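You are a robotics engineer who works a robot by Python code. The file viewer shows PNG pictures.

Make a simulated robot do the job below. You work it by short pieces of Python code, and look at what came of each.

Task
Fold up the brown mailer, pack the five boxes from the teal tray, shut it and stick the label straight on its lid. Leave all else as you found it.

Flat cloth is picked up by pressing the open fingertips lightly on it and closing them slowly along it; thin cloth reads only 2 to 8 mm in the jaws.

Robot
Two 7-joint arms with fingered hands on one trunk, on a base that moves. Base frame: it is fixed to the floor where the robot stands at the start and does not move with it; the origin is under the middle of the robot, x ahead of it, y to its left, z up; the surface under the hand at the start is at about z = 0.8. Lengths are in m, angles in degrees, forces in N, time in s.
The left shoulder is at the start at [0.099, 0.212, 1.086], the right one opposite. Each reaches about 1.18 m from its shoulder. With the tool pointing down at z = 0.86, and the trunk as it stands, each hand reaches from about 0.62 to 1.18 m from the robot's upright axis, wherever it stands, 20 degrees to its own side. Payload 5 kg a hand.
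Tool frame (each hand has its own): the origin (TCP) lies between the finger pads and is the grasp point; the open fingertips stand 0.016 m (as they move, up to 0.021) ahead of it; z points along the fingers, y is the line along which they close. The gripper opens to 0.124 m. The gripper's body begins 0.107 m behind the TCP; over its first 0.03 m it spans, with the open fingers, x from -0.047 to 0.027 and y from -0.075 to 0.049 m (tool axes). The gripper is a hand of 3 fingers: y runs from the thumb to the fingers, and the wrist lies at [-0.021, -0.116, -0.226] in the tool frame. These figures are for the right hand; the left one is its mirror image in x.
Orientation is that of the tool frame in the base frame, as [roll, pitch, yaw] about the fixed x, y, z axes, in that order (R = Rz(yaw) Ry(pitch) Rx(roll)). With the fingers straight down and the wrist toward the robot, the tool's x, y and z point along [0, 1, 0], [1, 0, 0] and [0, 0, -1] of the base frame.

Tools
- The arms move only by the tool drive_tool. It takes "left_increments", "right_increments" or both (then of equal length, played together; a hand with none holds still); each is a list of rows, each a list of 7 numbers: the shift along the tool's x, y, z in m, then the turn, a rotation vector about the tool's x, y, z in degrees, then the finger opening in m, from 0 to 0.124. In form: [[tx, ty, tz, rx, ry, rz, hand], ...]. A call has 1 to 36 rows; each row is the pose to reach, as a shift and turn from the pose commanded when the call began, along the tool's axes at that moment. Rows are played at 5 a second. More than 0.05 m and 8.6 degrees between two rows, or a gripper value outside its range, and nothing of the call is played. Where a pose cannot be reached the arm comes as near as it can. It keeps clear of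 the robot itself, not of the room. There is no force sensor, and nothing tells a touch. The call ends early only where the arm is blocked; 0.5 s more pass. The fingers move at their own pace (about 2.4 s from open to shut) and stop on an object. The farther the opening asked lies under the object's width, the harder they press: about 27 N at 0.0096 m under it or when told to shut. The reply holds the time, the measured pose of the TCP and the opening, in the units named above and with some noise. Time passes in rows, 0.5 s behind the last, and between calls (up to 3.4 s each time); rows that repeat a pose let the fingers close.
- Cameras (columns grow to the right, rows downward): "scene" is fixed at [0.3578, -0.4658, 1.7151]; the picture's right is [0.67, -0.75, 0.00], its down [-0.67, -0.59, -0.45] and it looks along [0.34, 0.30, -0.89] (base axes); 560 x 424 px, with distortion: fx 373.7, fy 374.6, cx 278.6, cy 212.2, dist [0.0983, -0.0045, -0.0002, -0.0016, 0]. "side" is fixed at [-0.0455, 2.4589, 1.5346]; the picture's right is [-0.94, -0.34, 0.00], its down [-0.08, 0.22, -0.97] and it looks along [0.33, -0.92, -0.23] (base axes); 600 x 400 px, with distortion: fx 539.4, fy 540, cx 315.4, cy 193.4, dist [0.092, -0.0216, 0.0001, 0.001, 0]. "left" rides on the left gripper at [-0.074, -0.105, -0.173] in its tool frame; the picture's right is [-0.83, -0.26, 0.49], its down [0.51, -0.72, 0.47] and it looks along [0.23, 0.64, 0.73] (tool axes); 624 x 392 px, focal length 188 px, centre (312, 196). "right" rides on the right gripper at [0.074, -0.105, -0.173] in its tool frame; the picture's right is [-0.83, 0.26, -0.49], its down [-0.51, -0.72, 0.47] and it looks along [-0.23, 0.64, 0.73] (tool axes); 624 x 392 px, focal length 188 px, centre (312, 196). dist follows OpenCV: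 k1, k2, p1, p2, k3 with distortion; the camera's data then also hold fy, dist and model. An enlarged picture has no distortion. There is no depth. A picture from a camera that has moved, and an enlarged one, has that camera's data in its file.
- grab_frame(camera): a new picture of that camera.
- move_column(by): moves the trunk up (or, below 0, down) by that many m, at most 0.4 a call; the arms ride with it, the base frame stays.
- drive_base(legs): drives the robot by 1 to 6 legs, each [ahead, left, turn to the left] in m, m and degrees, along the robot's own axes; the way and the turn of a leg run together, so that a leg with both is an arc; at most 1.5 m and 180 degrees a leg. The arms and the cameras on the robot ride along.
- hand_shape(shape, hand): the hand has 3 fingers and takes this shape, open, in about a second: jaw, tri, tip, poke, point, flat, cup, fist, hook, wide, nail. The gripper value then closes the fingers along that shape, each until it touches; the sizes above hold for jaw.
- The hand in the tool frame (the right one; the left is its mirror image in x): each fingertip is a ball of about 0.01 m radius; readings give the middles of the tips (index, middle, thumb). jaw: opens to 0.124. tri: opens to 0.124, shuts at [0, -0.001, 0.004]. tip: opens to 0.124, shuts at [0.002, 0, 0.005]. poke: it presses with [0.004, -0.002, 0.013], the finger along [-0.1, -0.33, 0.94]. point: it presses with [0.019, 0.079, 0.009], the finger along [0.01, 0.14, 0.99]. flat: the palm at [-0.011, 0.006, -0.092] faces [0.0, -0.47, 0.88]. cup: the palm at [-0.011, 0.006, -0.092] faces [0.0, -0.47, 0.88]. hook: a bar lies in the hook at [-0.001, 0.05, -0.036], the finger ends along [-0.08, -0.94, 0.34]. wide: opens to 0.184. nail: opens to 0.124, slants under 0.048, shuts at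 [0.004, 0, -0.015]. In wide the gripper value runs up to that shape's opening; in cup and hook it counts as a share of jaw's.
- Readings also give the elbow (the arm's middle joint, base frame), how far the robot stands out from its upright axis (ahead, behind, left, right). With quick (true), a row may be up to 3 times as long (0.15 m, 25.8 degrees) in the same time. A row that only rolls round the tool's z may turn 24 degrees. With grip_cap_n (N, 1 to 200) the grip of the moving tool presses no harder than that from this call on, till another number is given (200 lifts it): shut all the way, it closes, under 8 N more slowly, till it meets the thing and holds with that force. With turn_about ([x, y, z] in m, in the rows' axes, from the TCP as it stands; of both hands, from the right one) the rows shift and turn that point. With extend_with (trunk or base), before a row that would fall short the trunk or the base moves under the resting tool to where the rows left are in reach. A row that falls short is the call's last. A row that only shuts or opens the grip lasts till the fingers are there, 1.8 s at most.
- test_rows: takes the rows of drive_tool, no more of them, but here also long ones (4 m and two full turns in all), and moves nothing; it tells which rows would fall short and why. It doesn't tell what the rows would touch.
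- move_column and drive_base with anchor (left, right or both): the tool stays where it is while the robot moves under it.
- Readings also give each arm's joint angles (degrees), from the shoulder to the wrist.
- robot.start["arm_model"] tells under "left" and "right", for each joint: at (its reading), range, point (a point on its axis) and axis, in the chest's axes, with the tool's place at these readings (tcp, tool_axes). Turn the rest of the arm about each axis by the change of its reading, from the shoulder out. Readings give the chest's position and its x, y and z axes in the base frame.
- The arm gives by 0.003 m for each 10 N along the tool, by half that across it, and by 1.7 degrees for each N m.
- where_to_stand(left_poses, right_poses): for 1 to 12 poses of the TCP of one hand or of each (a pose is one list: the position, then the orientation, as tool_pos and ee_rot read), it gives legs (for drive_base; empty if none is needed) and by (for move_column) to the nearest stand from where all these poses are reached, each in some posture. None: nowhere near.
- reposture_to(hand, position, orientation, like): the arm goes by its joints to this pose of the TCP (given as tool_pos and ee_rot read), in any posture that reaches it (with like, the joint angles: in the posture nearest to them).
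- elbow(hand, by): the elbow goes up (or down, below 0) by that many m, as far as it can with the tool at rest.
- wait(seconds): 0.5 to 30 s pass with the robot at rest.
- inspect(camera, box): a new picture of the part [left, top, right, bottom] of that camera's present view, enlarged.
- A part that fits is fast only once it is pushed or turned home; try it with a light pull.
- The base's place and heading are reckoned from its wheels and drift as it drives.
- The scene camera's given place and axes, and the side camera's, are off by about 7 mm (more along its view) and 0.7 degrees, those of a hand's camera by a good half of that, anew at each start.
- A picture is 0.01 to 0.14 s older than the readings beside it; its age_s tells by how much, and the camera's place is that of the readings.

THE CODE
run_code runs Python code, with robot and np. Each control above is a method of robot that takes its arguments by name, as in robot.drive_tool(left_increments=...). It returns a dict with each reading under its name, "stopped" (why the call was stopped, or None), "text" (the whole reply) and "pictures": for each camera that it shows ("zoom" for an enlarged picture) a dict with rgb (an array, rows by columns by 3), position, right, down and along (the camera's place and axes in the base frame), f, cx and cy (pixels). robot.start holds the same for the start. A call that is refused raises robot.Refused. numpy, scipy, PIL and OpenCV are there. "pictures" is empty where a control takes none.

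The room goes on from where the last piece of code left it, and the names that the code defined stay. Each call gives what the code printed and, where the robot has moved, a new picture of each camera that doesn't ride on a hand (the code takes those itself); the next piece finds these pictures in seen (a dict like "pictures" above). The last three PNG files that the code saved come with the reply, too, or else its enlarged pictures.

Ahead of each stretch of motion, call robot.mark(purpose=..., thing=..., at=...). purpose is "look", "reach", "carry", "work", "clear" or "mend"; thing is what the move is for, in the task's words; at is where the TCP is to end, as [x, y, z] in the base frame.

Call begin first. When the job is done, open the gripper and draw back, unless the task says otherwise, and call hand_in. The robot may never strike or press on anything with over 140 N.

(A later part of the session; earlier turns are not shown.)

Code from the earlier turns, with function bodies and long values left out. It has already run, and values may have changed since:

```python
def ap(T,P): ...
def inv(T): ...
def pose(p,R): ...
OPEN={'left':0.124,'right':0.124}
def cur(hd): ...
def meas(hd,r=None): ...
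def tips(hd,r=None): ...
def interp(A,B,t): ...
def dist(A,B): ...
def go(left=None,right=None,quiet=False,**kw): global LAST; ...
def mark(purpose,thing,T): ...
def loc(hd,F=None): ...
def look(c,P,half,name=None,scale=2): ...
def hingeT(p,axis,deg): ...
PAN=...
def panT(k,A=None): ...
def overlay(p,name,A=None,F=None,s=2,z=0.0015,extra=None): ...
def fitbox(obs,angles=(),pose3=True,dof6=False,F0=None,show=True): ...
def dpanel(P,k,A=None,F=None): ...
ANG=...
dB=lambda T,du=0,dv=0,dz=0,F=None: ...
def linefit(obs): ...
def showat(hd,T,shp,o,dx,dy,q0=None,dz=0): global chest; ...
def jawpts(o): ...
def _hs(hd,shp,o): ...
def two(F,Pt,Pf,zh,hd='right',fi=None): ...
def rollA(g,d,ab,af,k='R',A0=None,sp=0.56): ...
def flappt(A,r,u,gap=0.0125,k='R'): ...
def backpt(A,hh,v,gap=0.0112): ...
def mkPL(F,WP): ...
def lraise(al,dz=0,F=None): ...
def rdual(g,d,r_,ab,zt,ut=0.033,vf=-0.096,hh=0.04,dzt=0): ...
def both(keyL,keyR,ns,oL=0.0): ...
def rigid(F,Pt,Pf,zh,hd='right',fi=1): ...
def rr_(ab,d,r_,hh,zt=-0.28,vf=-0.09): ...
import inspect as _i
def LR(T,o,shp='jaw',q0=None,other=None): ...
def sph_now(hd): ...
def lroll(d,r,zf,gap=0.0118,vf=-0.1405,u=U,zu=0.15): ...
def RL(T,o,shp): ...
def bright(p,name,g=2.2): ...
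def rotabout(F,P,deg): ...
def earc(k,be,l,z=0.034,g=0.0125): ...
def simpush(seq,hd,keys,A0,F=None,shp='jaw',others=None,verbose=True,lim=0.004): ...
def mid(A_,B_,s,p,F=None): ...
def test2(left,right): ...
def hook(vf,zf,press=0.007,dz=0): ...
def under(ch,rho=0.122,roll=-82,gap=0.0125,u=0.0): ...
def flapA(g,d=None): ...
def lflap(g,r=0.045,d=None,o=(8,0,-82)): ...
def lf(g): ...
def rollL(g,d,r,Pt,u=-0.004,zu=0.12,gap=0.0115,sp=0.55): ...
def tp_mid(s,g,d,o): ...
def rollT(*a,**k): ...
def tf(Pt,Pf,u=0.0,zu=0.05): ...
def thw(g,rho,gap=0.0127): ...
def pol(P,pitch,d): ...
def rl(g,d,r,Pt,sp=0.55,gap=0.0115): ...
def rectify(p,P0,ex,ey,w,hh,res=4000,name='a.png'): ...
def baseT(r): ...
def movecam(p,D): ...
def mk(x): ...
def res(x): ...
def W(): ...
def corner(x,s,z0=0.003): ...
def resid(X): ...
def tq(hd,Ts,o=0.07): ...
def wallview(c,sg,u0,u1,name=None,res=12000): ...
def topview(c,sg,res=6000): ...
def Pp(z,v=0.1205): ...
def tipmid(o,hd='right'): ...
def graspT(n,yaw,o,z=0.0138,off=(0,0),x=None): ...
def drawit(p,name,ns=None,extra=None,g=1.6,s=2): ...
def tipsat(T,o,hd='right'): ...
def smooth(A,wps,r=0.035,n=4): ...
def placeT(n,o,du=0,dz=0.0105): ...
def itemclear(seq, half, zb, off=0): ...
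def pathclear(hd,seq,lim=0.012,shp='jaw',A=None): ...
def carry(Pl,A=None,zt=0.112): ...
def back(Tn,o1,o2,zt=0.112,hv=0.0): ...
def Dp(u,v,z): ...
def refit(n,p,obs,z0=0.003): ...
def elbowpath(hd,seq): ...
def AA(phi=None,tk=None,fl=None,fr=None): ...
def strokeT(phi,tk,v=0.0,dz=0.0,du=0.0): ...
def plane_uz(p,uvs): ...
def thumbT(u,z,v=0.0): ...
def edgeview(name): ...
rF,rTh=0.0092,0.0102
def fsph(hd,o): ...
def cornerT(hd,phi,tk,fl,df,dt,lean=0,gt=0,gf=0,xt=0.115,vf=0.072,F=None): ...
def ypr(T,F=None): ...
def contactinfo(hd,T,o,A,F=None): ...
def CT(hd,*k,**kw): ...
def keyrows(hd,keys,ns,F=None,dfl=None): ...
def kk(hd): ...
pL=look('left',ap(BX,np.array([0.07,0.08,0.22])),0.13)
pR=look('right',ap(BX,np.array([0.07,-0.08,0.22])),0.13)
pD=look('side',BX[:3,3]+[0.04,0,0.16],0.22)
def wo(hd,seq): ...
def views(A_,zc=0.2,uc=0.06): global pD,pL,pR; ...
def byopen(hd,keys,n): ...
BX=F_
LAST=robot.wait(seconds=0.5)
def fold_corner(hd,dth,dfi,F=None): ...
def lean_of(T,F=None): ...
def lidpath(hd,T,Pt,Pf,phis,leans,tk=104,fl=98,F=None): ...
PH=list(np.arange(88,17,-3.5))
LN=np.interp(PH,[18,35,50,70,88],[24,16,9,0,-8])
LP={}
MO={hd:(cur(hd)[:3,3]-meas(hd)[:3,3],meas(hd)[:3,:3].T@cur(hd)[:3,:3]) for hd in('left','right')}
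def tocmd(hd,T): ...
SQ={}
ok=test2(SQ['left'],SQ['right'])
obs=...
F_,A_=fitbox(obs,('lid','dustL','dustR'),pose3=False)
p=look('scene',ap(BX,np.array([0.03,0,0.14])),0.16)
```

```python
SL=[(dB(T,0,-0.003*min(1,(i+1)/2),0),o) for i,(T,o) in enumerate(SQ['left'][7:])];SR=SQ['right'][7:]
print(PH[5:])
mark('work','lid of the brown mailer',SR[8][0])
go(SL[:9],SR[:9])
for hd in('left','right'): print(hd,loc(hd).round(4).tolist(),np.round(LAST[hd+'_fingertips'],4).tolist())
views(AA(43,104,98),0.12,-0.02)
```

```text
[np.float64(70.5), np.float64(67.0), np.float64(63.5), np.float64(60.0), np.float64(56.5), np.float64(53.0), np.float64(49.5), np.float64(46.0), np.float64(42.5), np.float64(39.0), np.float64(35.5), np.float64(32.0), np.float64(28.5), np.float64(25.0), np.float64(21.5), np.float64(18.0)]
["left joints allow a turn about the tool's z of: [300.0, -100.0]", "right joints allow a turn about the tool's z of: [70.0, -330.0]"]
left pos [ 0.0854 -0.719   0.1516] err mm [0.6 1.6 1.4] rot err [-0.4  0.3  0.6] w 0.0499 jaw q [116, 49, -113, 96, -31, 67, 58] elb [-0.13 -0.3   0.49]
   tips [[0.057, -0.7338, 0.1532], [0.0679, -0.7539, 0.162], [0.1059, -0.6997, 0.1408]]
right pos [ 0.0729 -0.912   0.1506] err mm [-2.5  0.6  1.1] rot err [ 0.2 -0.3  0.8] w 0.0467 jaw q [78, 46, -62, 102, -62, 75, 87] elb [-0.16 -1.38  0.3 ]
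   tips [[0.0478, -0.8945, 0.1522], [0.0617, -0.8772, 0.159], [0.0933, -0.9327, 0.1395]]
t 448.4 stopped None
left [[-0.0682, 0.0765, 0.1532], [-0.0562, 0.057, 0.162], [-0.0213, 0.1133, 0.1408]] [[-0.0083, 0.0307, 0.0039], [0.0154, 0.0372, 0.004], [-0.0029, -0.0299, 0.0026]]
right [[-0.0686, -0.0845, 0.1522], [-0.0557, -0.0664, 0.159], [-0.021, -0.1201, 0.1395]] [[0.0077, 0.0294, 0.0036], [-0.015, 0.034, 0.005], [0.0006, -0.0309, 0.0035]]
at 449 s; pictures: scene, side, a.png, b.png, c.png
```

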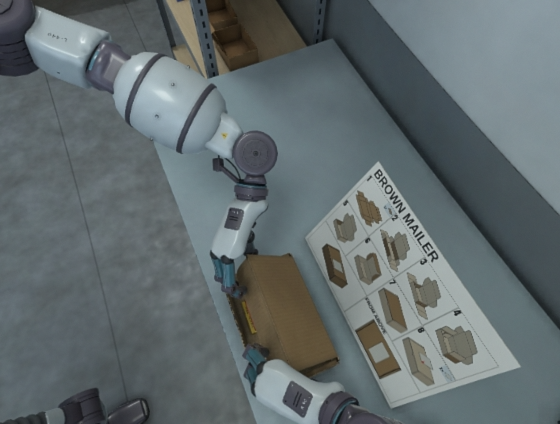

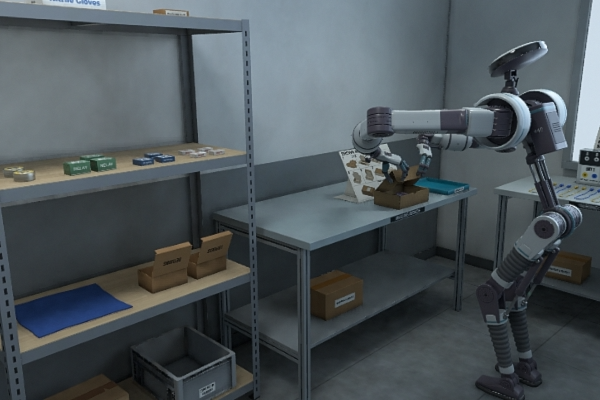

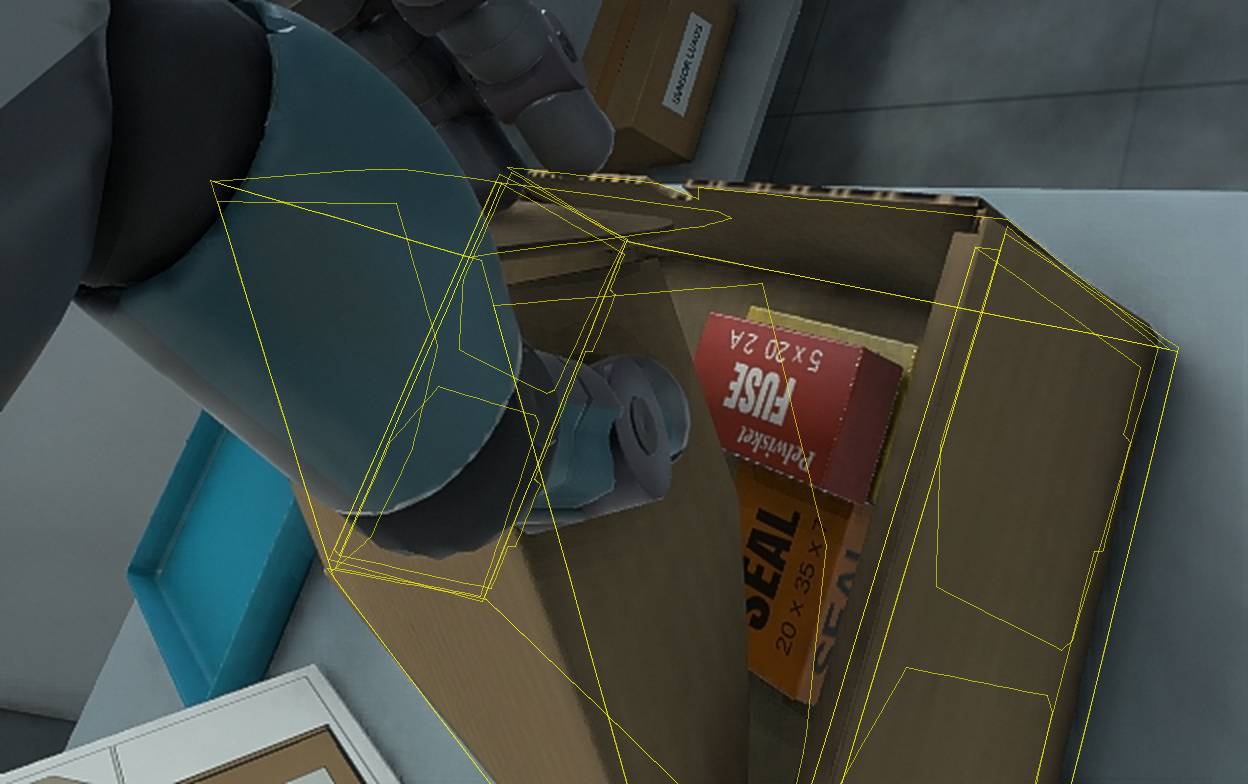

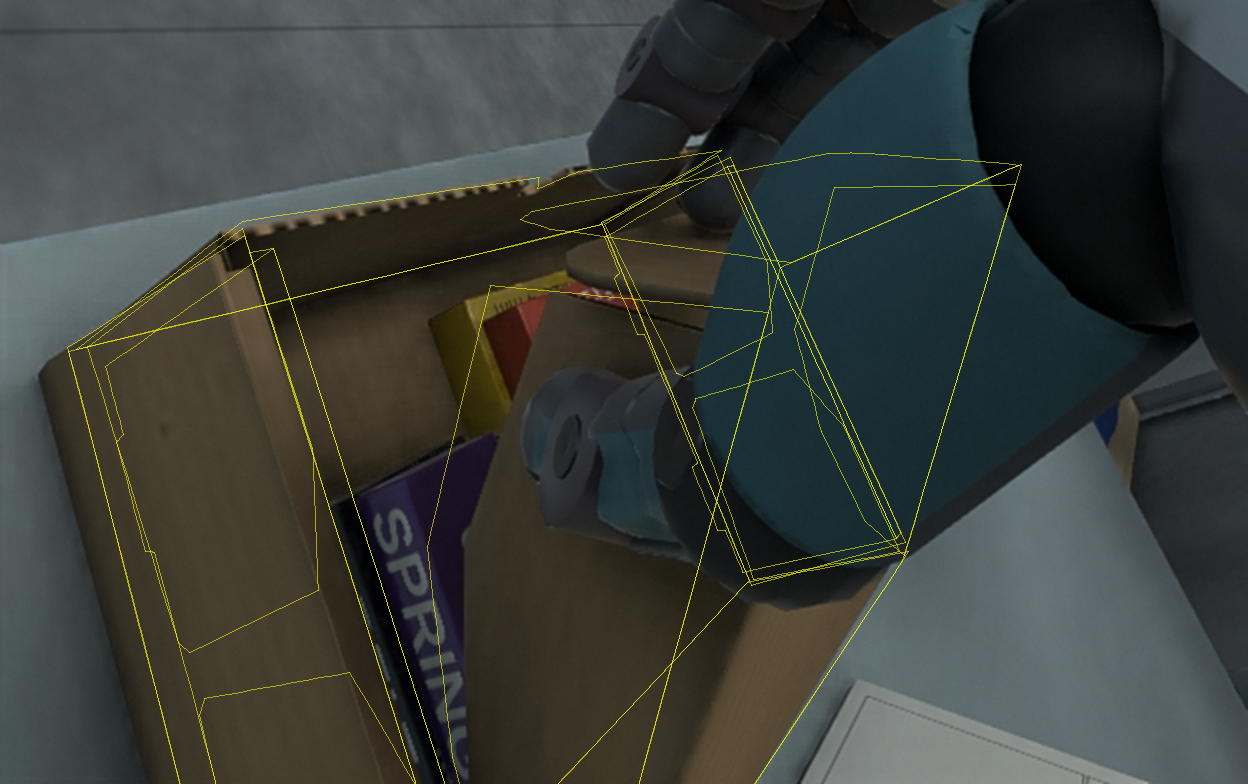

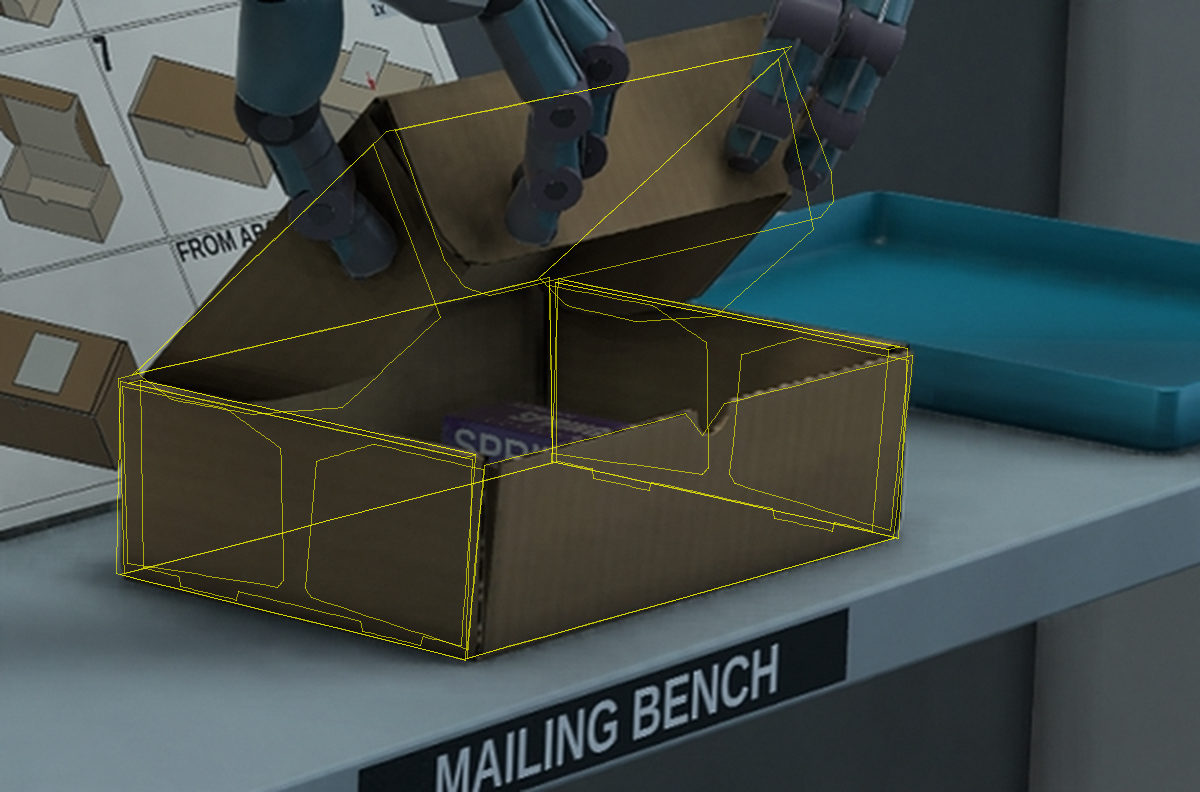

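```python
pL2=look('left',ap(BX,np.array([-0.03,0.08,0.11])),0.09);bright(pL2,'a.png')
pR2=look('right',ap(BX,np.array([-0.03,-0.08,0.11])),0.09);bright(pR2,'b.png')
pS=look('scene',ap(BX,np.array([0.0,0,0.11])),0.17);bright(pS,'c.png')
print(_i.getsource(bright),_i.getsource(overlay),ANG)
print({k:(v[0],np.round(v[1],4),v[2],np.round(v[3],4).tolist()) for k,v in PAN.items() if k in('front','sideL','spineL','innerL','base')})
```

```text
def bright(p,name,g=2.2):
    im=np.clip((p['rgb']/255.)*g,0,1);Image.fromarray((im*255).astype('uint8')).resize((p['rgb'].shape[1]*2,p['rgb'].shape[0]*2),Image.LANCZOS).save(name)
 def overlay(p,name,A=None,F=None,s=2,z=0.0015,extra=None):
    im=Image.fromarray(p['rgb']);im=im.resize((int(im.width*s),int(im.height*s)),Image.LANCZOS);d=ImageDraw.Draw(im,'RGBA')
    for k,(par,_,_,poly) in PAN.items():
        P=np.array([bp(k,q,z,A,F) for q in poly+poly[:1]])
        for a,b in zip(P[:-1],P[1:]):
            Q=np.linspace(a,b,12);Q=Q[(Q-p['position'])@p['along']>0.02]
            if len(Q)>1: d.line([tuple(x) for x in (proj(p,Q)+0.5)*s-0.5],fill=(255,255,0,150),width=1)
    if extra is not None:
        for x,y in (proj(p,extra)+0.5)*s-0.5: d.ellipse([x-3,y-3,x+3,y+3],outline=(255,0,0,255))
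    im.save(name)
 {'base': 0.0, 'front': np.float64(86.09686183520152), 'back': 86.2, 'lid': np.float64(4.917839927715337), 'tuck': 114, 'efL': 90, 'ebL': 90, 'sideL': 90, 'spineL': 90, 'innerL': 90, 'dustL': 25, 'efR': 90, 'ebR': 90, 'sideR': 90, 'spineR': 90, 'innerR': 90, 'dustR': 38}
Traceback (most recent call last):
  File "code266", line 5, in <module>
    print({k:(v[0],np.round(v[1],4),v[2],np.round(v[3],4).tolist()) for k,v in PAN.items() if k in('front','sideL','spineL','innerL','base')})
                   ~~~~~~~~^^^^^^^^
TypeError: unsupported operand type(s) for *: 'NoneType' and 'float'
at 449 s; pictures: a.png, b.png, c.png
```

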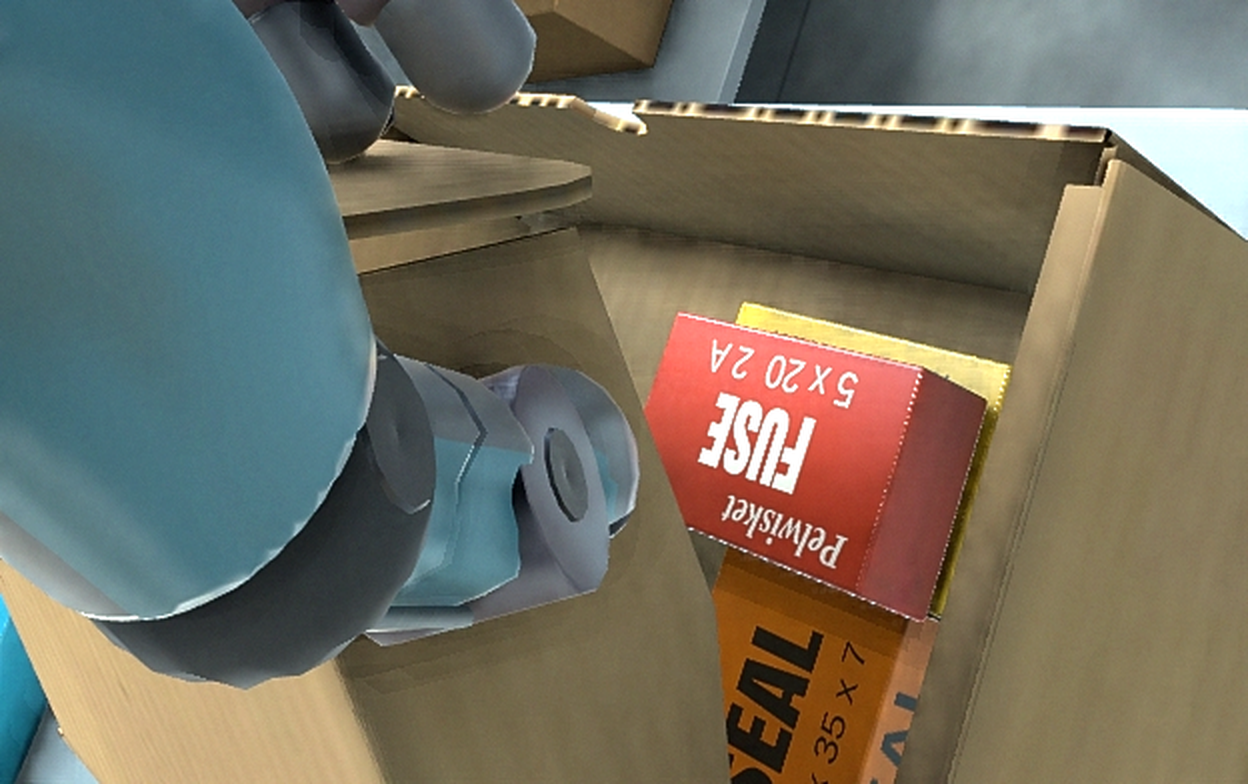

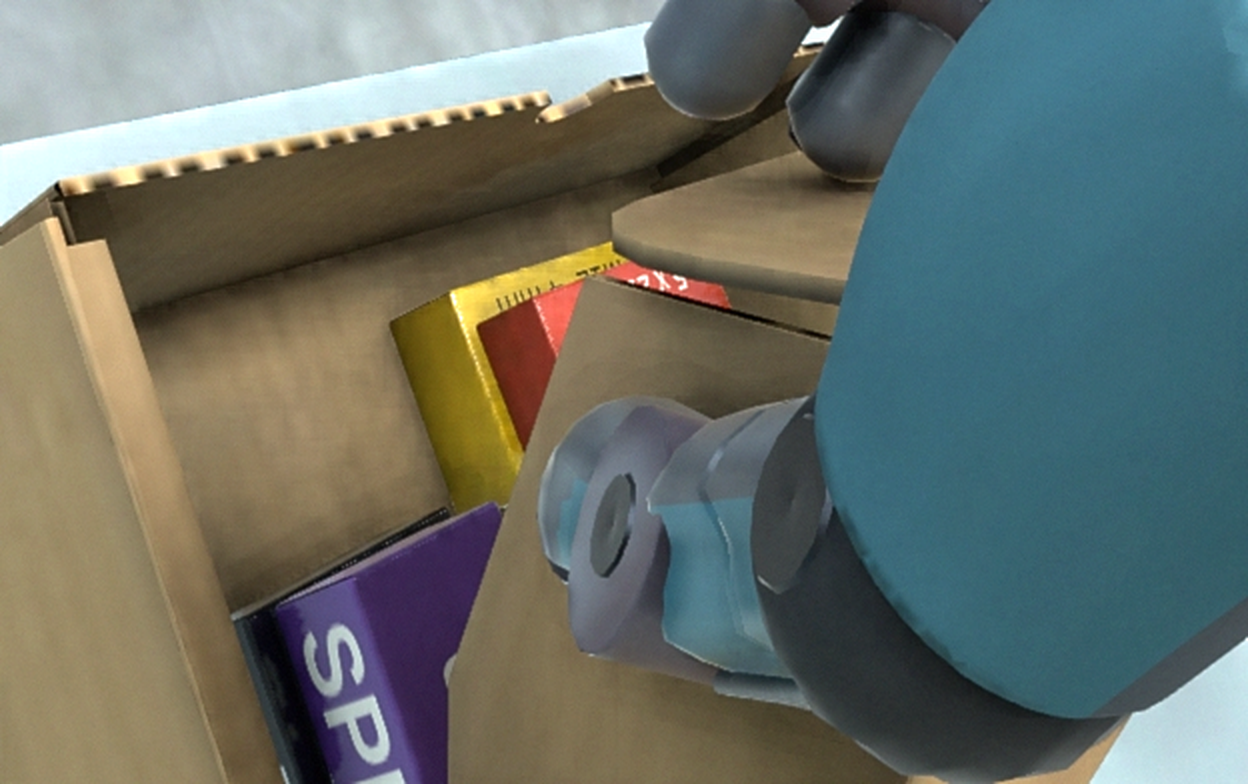

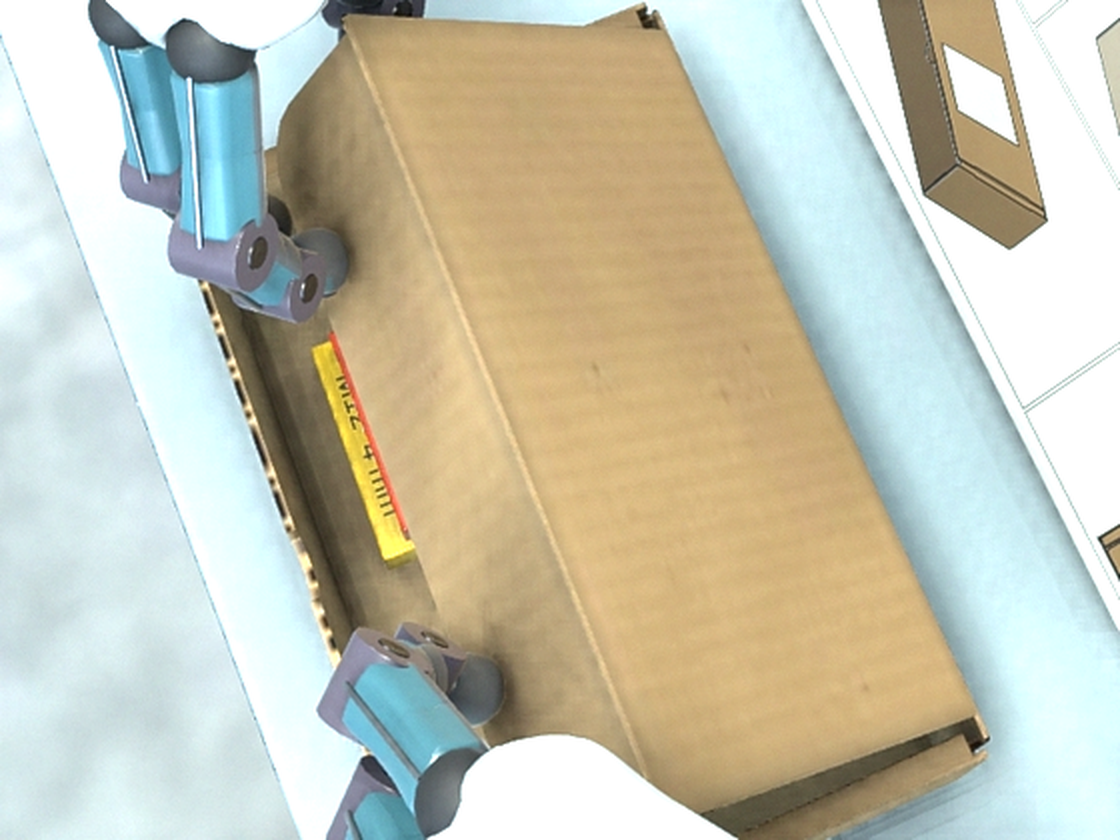

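```python
for k in('front','sideL','spineL','innerL'): print(k,PAN[k])
fr=np.array(PAN['front'][3]);uF=fr[:,0].min();vF=np.abs(fr[:,1]).max();nb=[q for q in PAN['front'][3] if abs(q[1])<1e-6];print(uF,vF,nb)
obs=[('front',(uF,vF,0.0015),pL2,(1108,133),2),('front',(uF,-vF,0.0015),pR2,(56,187),2),
('dustL',(0.285,0.1805,0.0015),pL2,(575,226),2),('dustL',(0.225,0.1805,0.0015),pL2,(712,595),2),('dustR',(0.285,-0.1805,0.0015),pR2,(594,276),2),('dustR',(0.225,-0.1805,0.0015),pR2,(450,685),2),
('lid',(0.315,0.118,0),pS,(349,17),2),('lid',(0.155,0.118,0),pS,(660,28),2),('lid',(0.155,-0.118,0),pS,(975,718),2),('lid',(0.315,0.118,0),pD,(378,98),2),
('tuck',(0.378,0.105,0.0015),pL2,(592,182),2),('tuck',(0.378,-0.105,0.0015),pR2,(613,228),2),('tuck',(0.378,0.105,0.0015),pD,(465,264),2),('tuck',(0.378,0.105,0.0015),pS,(281,125),2)]
if nb: obs+=[('front',(nb[0][0],0,0.0015),pL2,(643,130),2),('front',(nb[0][0],0,0.0015),pR2,(542,120),2),('front',(nb[0][0],0,0.0015),pD,(707,436),2)]
F_,A_=fitbox(obs,('lid','dustL','dustR','tuck'));print(180-A_['lid']-A_['back'])
for hd in('left','right'):
    k='dustL' if hd=='left' else 'dustR';tp=tips(hd)
    print(hd,((np.abs(ap(inv(F_@panT(k,A_)),tp[2]))-[.155,.118,0])*1000).round(1),((ap(inv(F_@panT('tuck',A_)),tp[:2])-[.315,0,0])*1000).round(1).tolist())
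overlay(pL2,'a.png',A_,F_);overlay(pS,'b.png',A_,F_);overlay(pD,'c.png',A_,F_)
```

```text
front ('base', (-0.082, 0, 0.0015), (0, 1, 0), [(-0.082, 0.126), (-0.154, 0.126), (-0.154, 0.0115), (-0.144, 0), (-0.154, -0.0115), (-0.154, -0.126), (-0.082, -0.126)])
sideL ('base', (0, 0.128, 0.0015), (1, 0, 0), [(-0.083, 0.128), (-0.083, 0.2015), (0.083, 0.2015), (0.083, 0.128)])
spineL ('sideL', (0, 0.2015, 0.0015), (1, 0, 0), [(-0.079, 0.2015), (-0.079, 0.208), (0.079, 0.208), (0.079, 0.2015)])
innerL ('spineL', (0, 0.208, 0.0015), (1, 0, 0), [(-0.079, 0.208), (-0.0755, 0.279), (-0.058, 0.279), (-0.057, 0.2825), (-0.03, 0.2825), (-0.029, 0.279), (0.029, 0.279), (0.03, 0.2825), (0.057, 0.2825), (0.058, 0.279), (0.0755, 0.279), (0.079, 0.208)])
-0.154 0.126 [(-0.144, 0)]
pose [ 0.1199 -0.8167 -0.    ] [ 0.  -0.  -1.8] {'lid': np.float64(45.1), 'dustL': np.float64(112.9), 'dustR': np.float64(102.0), 'tuck': np.float64(111.0)} res mm [3.7 1.5 0.7 2.7 0.6 0.5 1.2 2.2 1.7 2.  2.4 1.6 3.3 8.9 2.5 2.7 2.2]
48.735054286025516
left [117.5  32.5  10.6] [[58.9, 81.0, -19.2], [45.7, 61.2, -13.2]]
right [120.1  38.9   5.5] [[61.7, -80.0, -22.5], [49.4, -62.2, -13.9]]
at 449 s; pictures: a.png, b.png, c.png
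```

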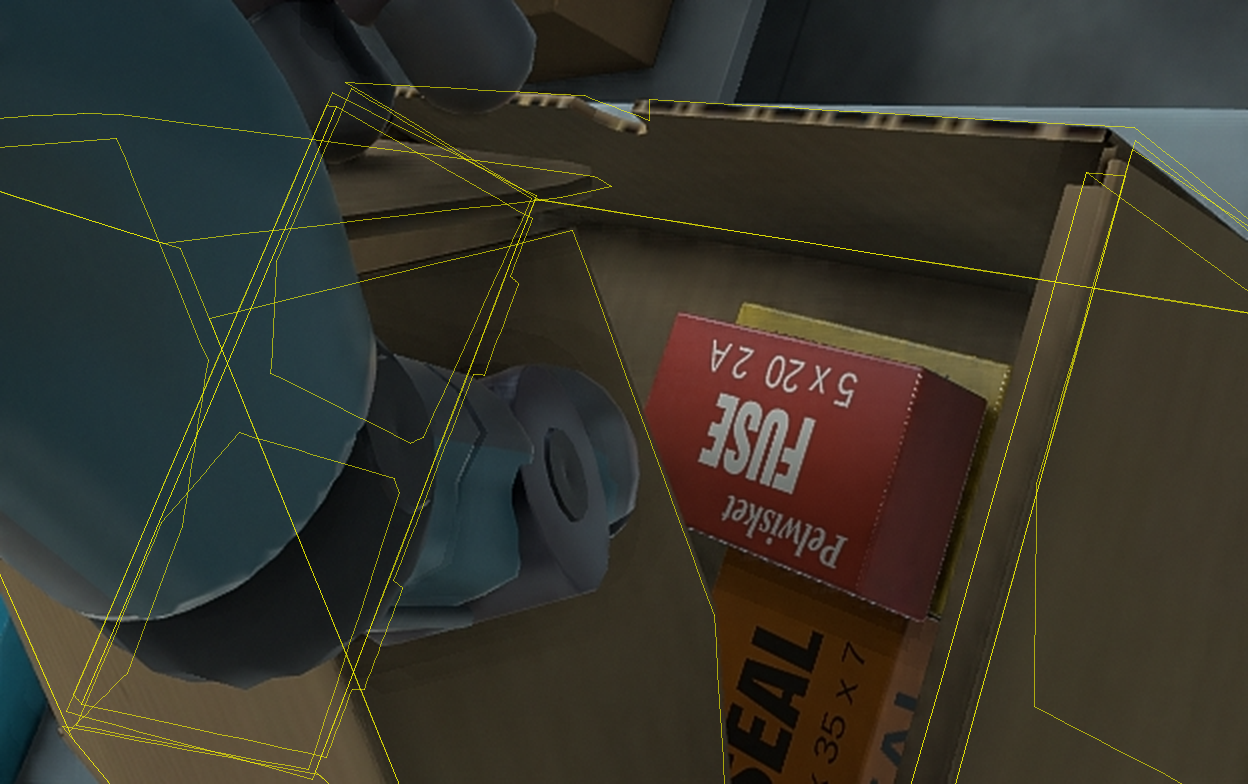

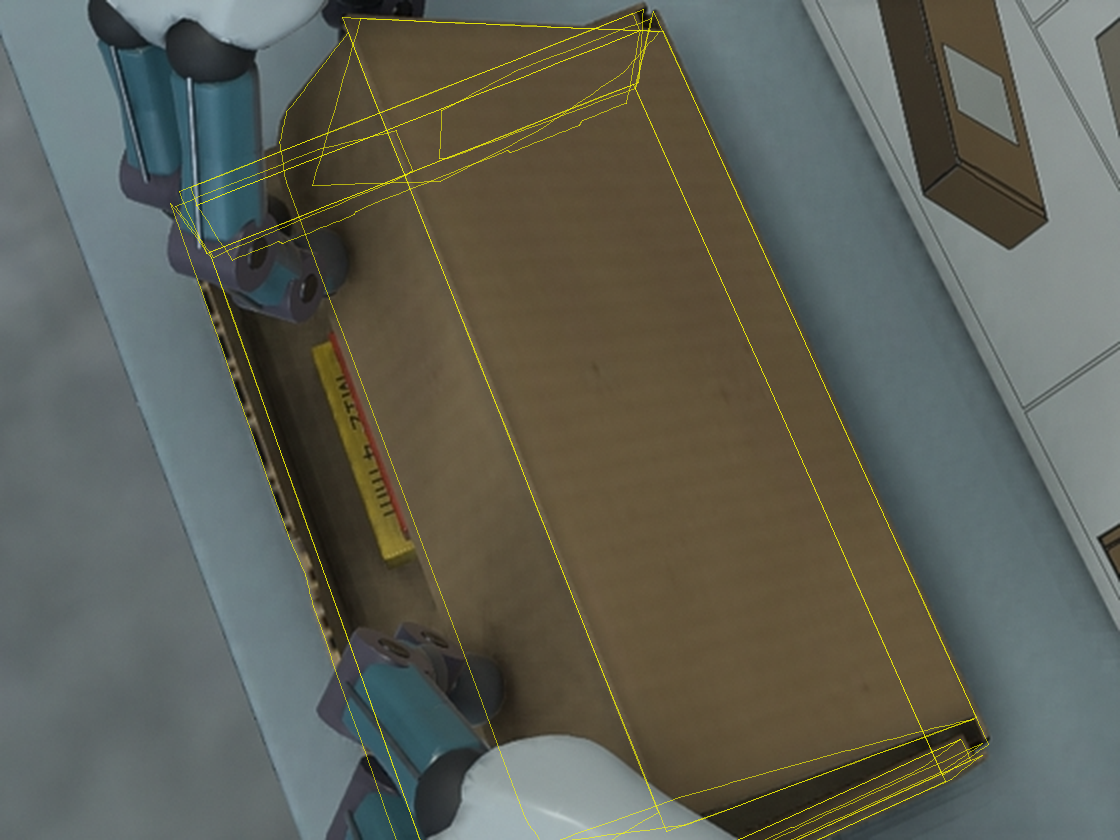

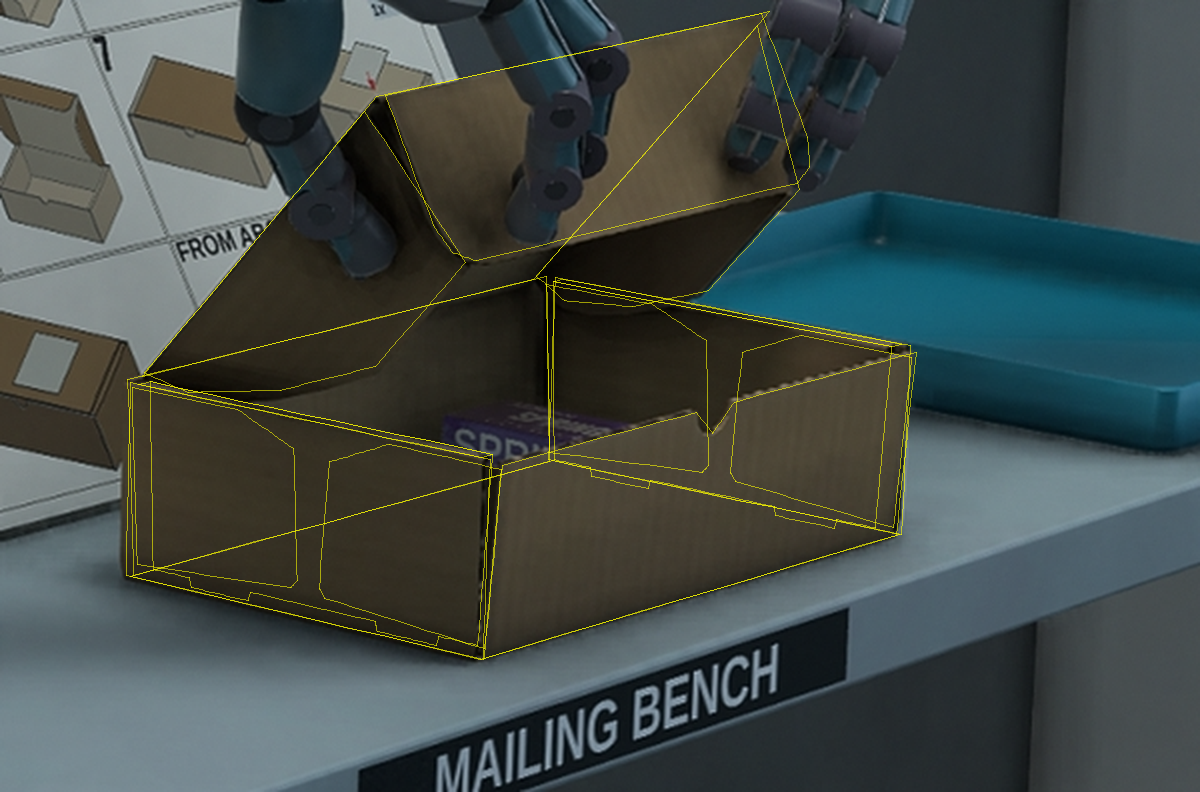

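```python
BX=F_.copy();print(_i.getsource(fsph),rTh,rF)
def mtips(hd,T): return ap(T,np.array(LAST[hd+'_fingertips']))
PH2=list(np.linspace(48.7,21.7,10))
for hd in('left','right'):
    M=meas(hd);tp=tips(hd);fl=113 if hd=='left' else 103;print(hd,'lean',lean_of(M).round(1),ypr(M),loc(hd).round(4).tolist())
    for l1 in(10,0,-10):
        Ts,a,b=lidpath(hd,M,tp[2],tp[1],PH2,np.linspace(lean_of(M),l1,10),110,fl)
        for i in(7,8):
            T=Ts[i];A=AA(PH2[i+1],110,fl);P,R=fsph(hd,LAST[hd+'_width']);P=ap(T,P)
            sd='L' if hd=='left' else 'R'
            print('  ',l1,round(PH2[i+1],1),ypr(T),ap(inv(BX),mtips(hd,T)).round(3).tolist(),{k:round(float((dpanel(P,k,A)-R).min()*1000),1) for k in('lid','tuck','front','spine'+sd,'dust'+sd)})
```

```text
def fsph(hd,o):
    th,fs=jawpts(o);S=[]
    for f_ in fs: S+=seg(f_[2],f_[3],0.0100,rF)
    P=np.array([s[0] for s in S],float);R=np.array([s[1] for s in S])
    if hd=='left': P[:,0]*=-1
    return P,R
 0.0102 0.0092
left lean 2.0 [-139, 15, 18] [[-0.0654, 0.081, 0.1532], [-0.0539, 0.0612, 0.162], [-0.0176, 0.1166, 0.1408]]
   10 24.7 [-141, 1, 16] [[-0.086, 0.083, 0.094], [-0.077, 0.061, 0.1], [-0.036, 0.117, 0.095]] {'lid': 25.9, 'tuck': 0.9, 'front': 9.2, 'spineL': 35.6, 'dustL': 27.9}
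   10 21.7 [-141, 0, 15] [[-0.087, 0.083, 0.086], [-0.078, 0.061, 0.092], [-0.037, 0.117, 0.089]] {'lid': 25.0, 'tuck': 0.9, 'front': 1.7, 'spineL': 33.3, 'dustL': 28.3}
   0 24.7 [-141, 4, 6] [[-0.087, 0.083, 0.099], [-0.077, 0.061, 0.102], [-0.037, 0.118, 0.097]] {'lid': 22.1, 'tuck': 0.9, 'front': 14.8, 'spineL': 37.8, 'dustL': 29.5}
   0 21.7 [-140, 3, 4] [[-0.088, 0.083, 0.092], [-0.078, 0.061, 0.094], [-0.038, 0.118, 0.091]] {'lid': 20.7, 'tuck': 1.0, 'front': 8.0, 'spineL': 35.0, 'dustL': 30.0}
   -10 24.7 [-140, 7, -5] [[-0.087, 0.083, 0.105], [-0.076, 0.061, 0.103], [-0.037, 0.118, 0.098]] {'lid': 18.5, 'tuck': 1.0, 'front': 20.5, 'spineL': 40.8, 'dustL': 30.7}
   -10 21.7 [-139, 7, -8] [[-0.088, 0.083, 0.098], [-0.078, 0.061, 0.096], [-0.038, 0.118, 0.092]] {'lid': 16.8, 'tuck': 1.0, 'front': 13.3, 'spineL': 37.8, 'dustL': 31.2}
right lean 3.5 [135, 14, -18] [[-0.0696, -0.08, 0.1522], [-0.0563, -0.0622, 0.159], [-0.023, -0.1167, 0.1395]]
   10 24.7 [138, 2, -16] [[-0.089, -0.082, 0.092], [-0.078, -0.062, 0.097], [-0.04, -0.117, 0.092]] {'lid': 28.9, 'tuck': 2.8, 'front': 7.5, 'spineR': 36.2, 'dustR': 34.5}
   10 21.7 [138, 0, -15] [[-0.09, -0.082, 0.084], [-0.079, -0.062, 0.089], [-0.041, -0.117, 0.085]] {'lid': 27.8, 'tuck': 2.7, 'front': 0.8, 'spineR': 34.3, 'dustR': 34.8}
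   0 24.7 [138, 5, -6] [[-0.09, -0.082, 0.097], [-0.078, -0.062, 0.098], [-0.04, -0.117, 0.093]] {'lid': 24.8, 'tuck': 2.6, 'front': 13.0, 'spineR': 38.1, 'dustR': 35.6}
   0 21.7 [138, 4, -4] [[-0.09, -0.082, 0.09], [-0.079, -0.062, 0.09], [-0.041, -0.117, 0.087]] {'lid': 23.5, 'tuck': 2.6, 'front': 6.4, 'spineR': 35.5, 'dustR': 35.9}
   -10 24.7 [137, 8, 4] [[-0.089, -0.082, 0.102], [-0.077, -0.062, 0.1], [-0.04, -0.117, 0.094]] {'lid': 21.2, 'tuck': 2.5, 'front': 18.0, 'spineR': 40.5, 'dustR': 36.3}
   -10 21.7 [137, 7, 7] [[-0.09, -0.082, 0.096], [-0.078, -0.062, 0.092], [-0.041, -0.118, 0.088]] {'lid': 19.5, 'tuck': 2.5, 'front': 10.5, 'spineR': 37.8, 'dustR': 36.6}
at 449 s; pictures: none, as the robot has not moved
```

```python
PH2=list(np.linspace(48.7,18.7,11));MO={hd:(cur(hd)[:3,3]-meas(hd)[:3,3],meas(hd)[:3,:3].T@cur(hd)[:3,:3]) for hd in('left','right')}
for hd in('left','right'):
    M=meas(hd);tp=tips(hd);fl=113 if hd=='left' else 103
    Ts,a,b=lidpath(hd,M,tp[2],tp[1],PH2,np.linspace(lean_of(M),-8,11),110,fl)
    SQ[hd]=[(tocmd(hd,interp(M,Ts[0],0.5)),OPEN[hd])]+[(tocmd(hd,T),OPEN[hd]) for T in Ts]
ok=test2(SQ['left'],SQ['right'])
print(pathclear('left',SQ['left']) if False else '')
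if ok:
    mark('work','lid of the brown mailer',SQ['right'][6][0])
    go(SQ['left'][:7],SQ['right'][:7])
    for hd in('left','right'): print(hd,loc(hd).round(4).tolist(),np.round(LAST[hd+'_fingertips'],4).tolist())
    views(AA(PH2[6],110,113,103),0.11,-0.03)
```

```text
every row is in reach

["left joints allow a turn about the tool's z of: [260.0, -80.0]", "right joints allow a turn about the tool's z of: [70.0, -280.0]"]
left pos [ 0.0681 -0.7184  0.1155] err mm [0.2 1.6 0.8] rot err [-0.7  0.   0.5] w 0.0449 jaw q [118, 41, -119, 95, -38, 70, 68] elb [-0.09 -0.34  0.51]
   tips [[0.0372, -0.7324, 0.115], [0.0521, -0.7502, 0.1164], [0.0946, -0.6981, 0.1062]]
right pos [ 0.0588 -0.9111  0.1143] err mm [-1.   0.9  1.6] rot err [ 0.2 -0.2  0.4] w 0.045 jaw q [83, 41, -70, 98, -67, 83, 95] elb [-0.13 -1.34  0.31]
   tips [[0.0315, -0.8947, 0.113], [0.0467, -0.8767, 0.1156], [0.0808, -0.9351, 0.1062]]
t 451.1 stopped None
left [[-0.0852, 0.0818, 0.115], [-0.0699, 0.0644, 0.1164], [-0.029, 0.1178, 0.1062]] [[-0.0082, 0.0325, 0.0047], [0.015, 0.0319, 0.0048], [-0.0001, -0.0344, 0.0043]]
right [[-0.0859, -0.0807, 0.113], [-0.0713, -0.0622, 0.1156], [-0.0353, -0.1195, 0.1062]] [[0.0081, 0.0304, 0.0052], [-0.0155, 0.0327, 0.0046], [0.0017, -0.0334, 0.0032]]
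at 451 s; pictures: scene, side, a.png, b.png, c.png
```

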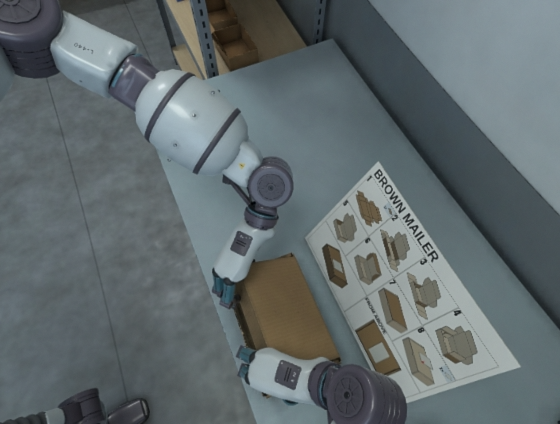

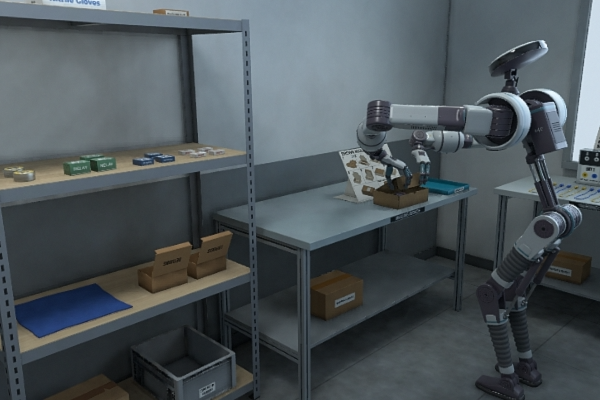

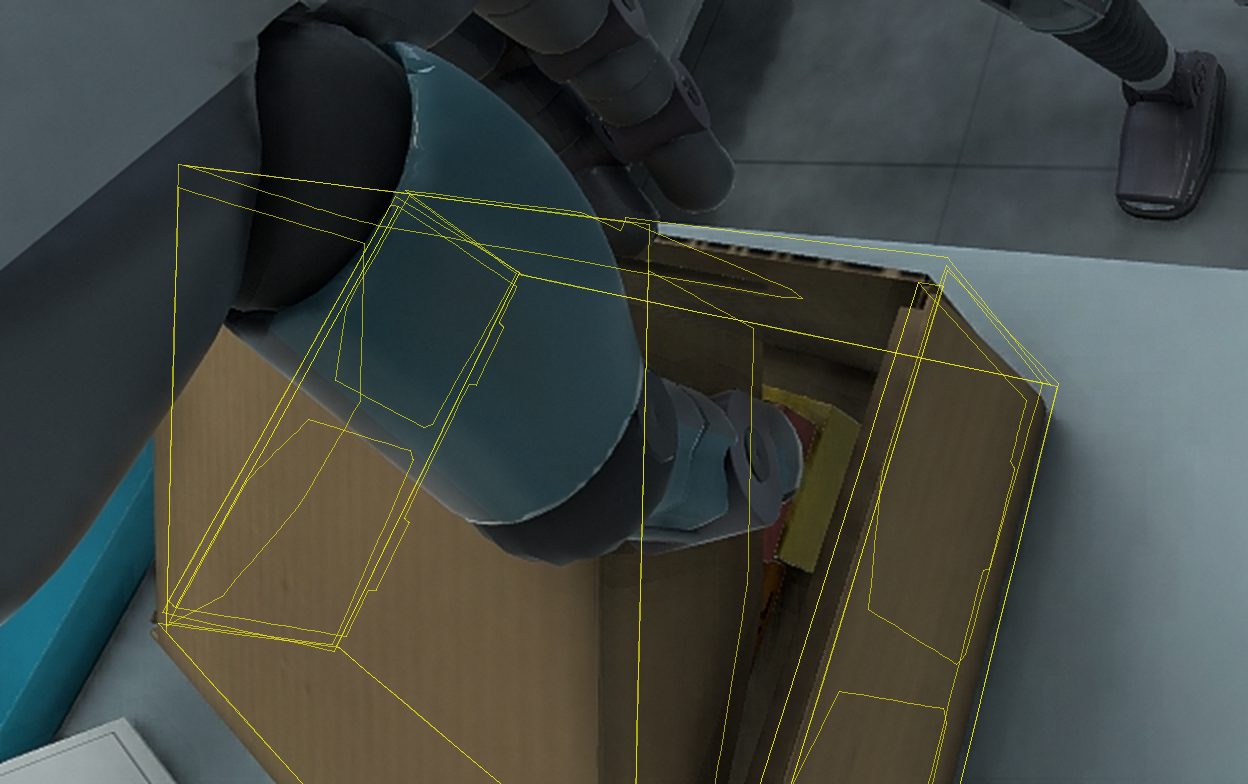

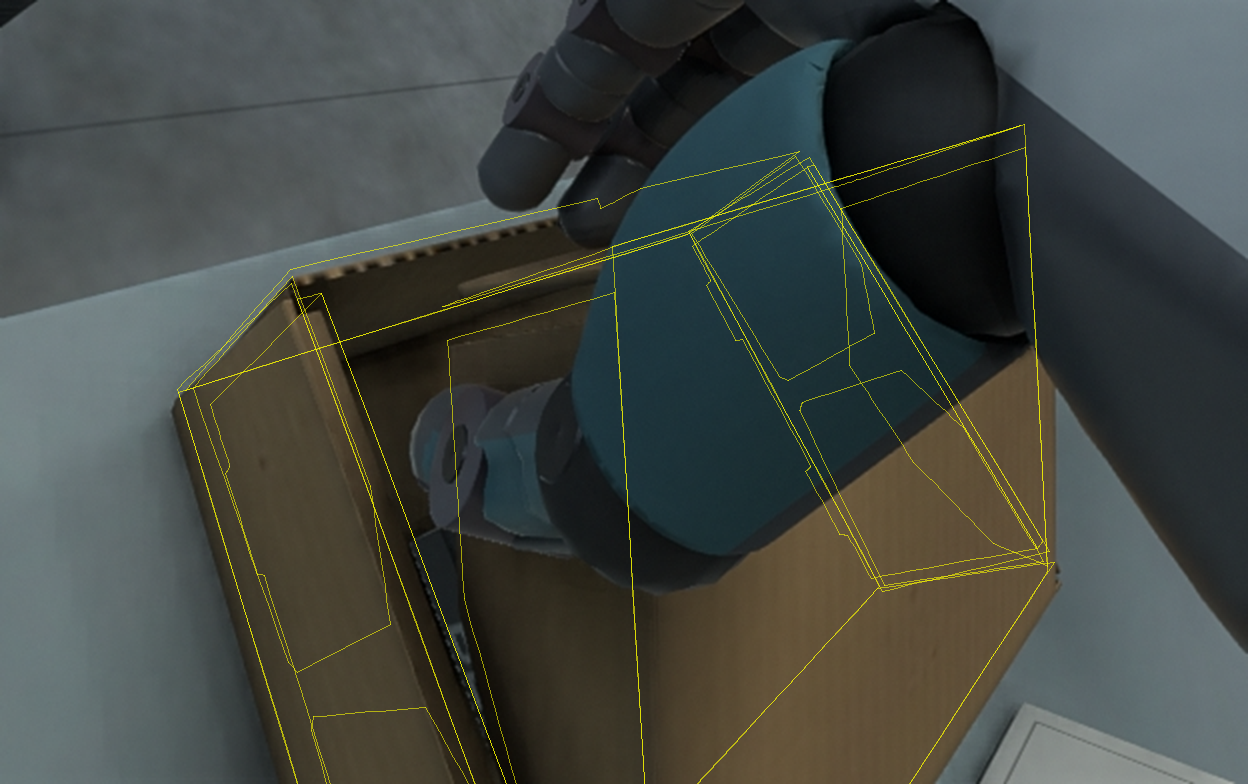

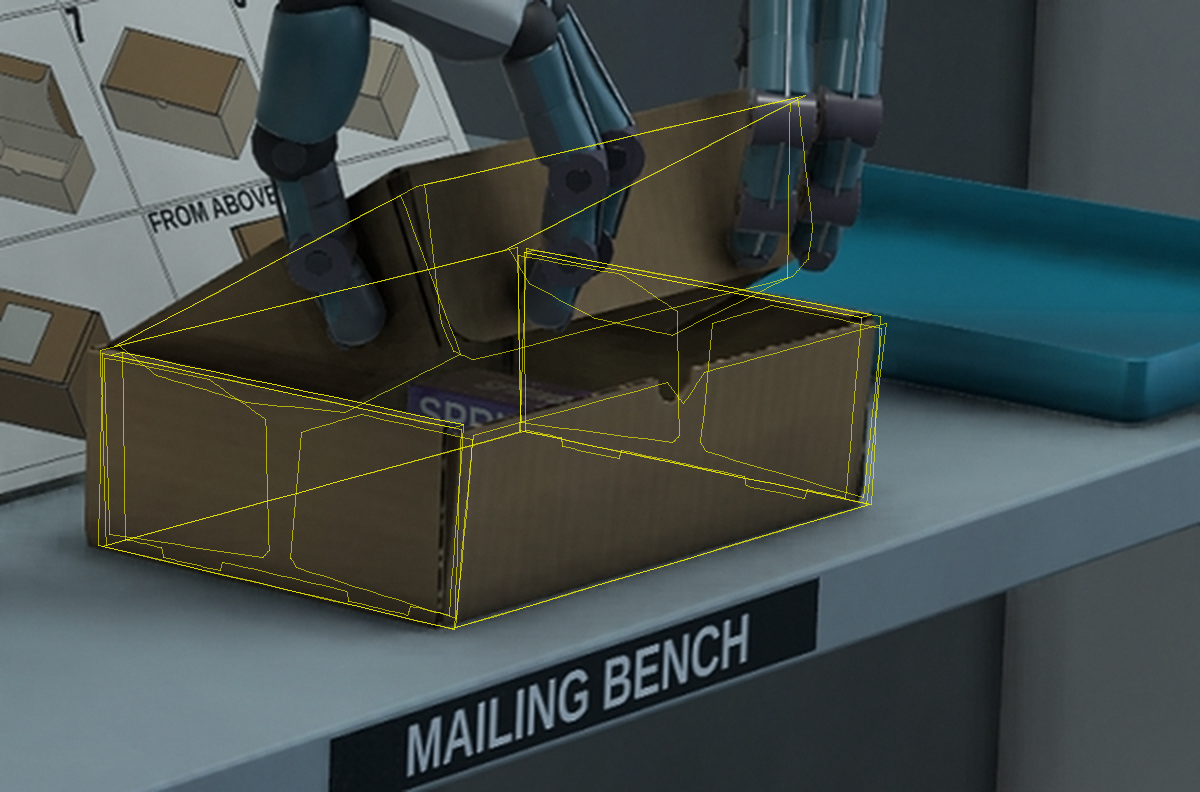

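```python
pS=look('scene',ap(BX,np.array([0.0,0,0.10])),0.17);bright(pS,'c.png',1.6)
pL2=look('left',ap(BX,np.array([-0.04,0.10,0.10])),0.07);bright(pL2,'a.png',2.6)
pR2=look('right',ap(BX,np.array([-0.04,-0.10,0.10])),0.07);bright(pR2,'b.png',2.6)
```

```text
at 451 s; pictures: c.png, a.png, b.png
```

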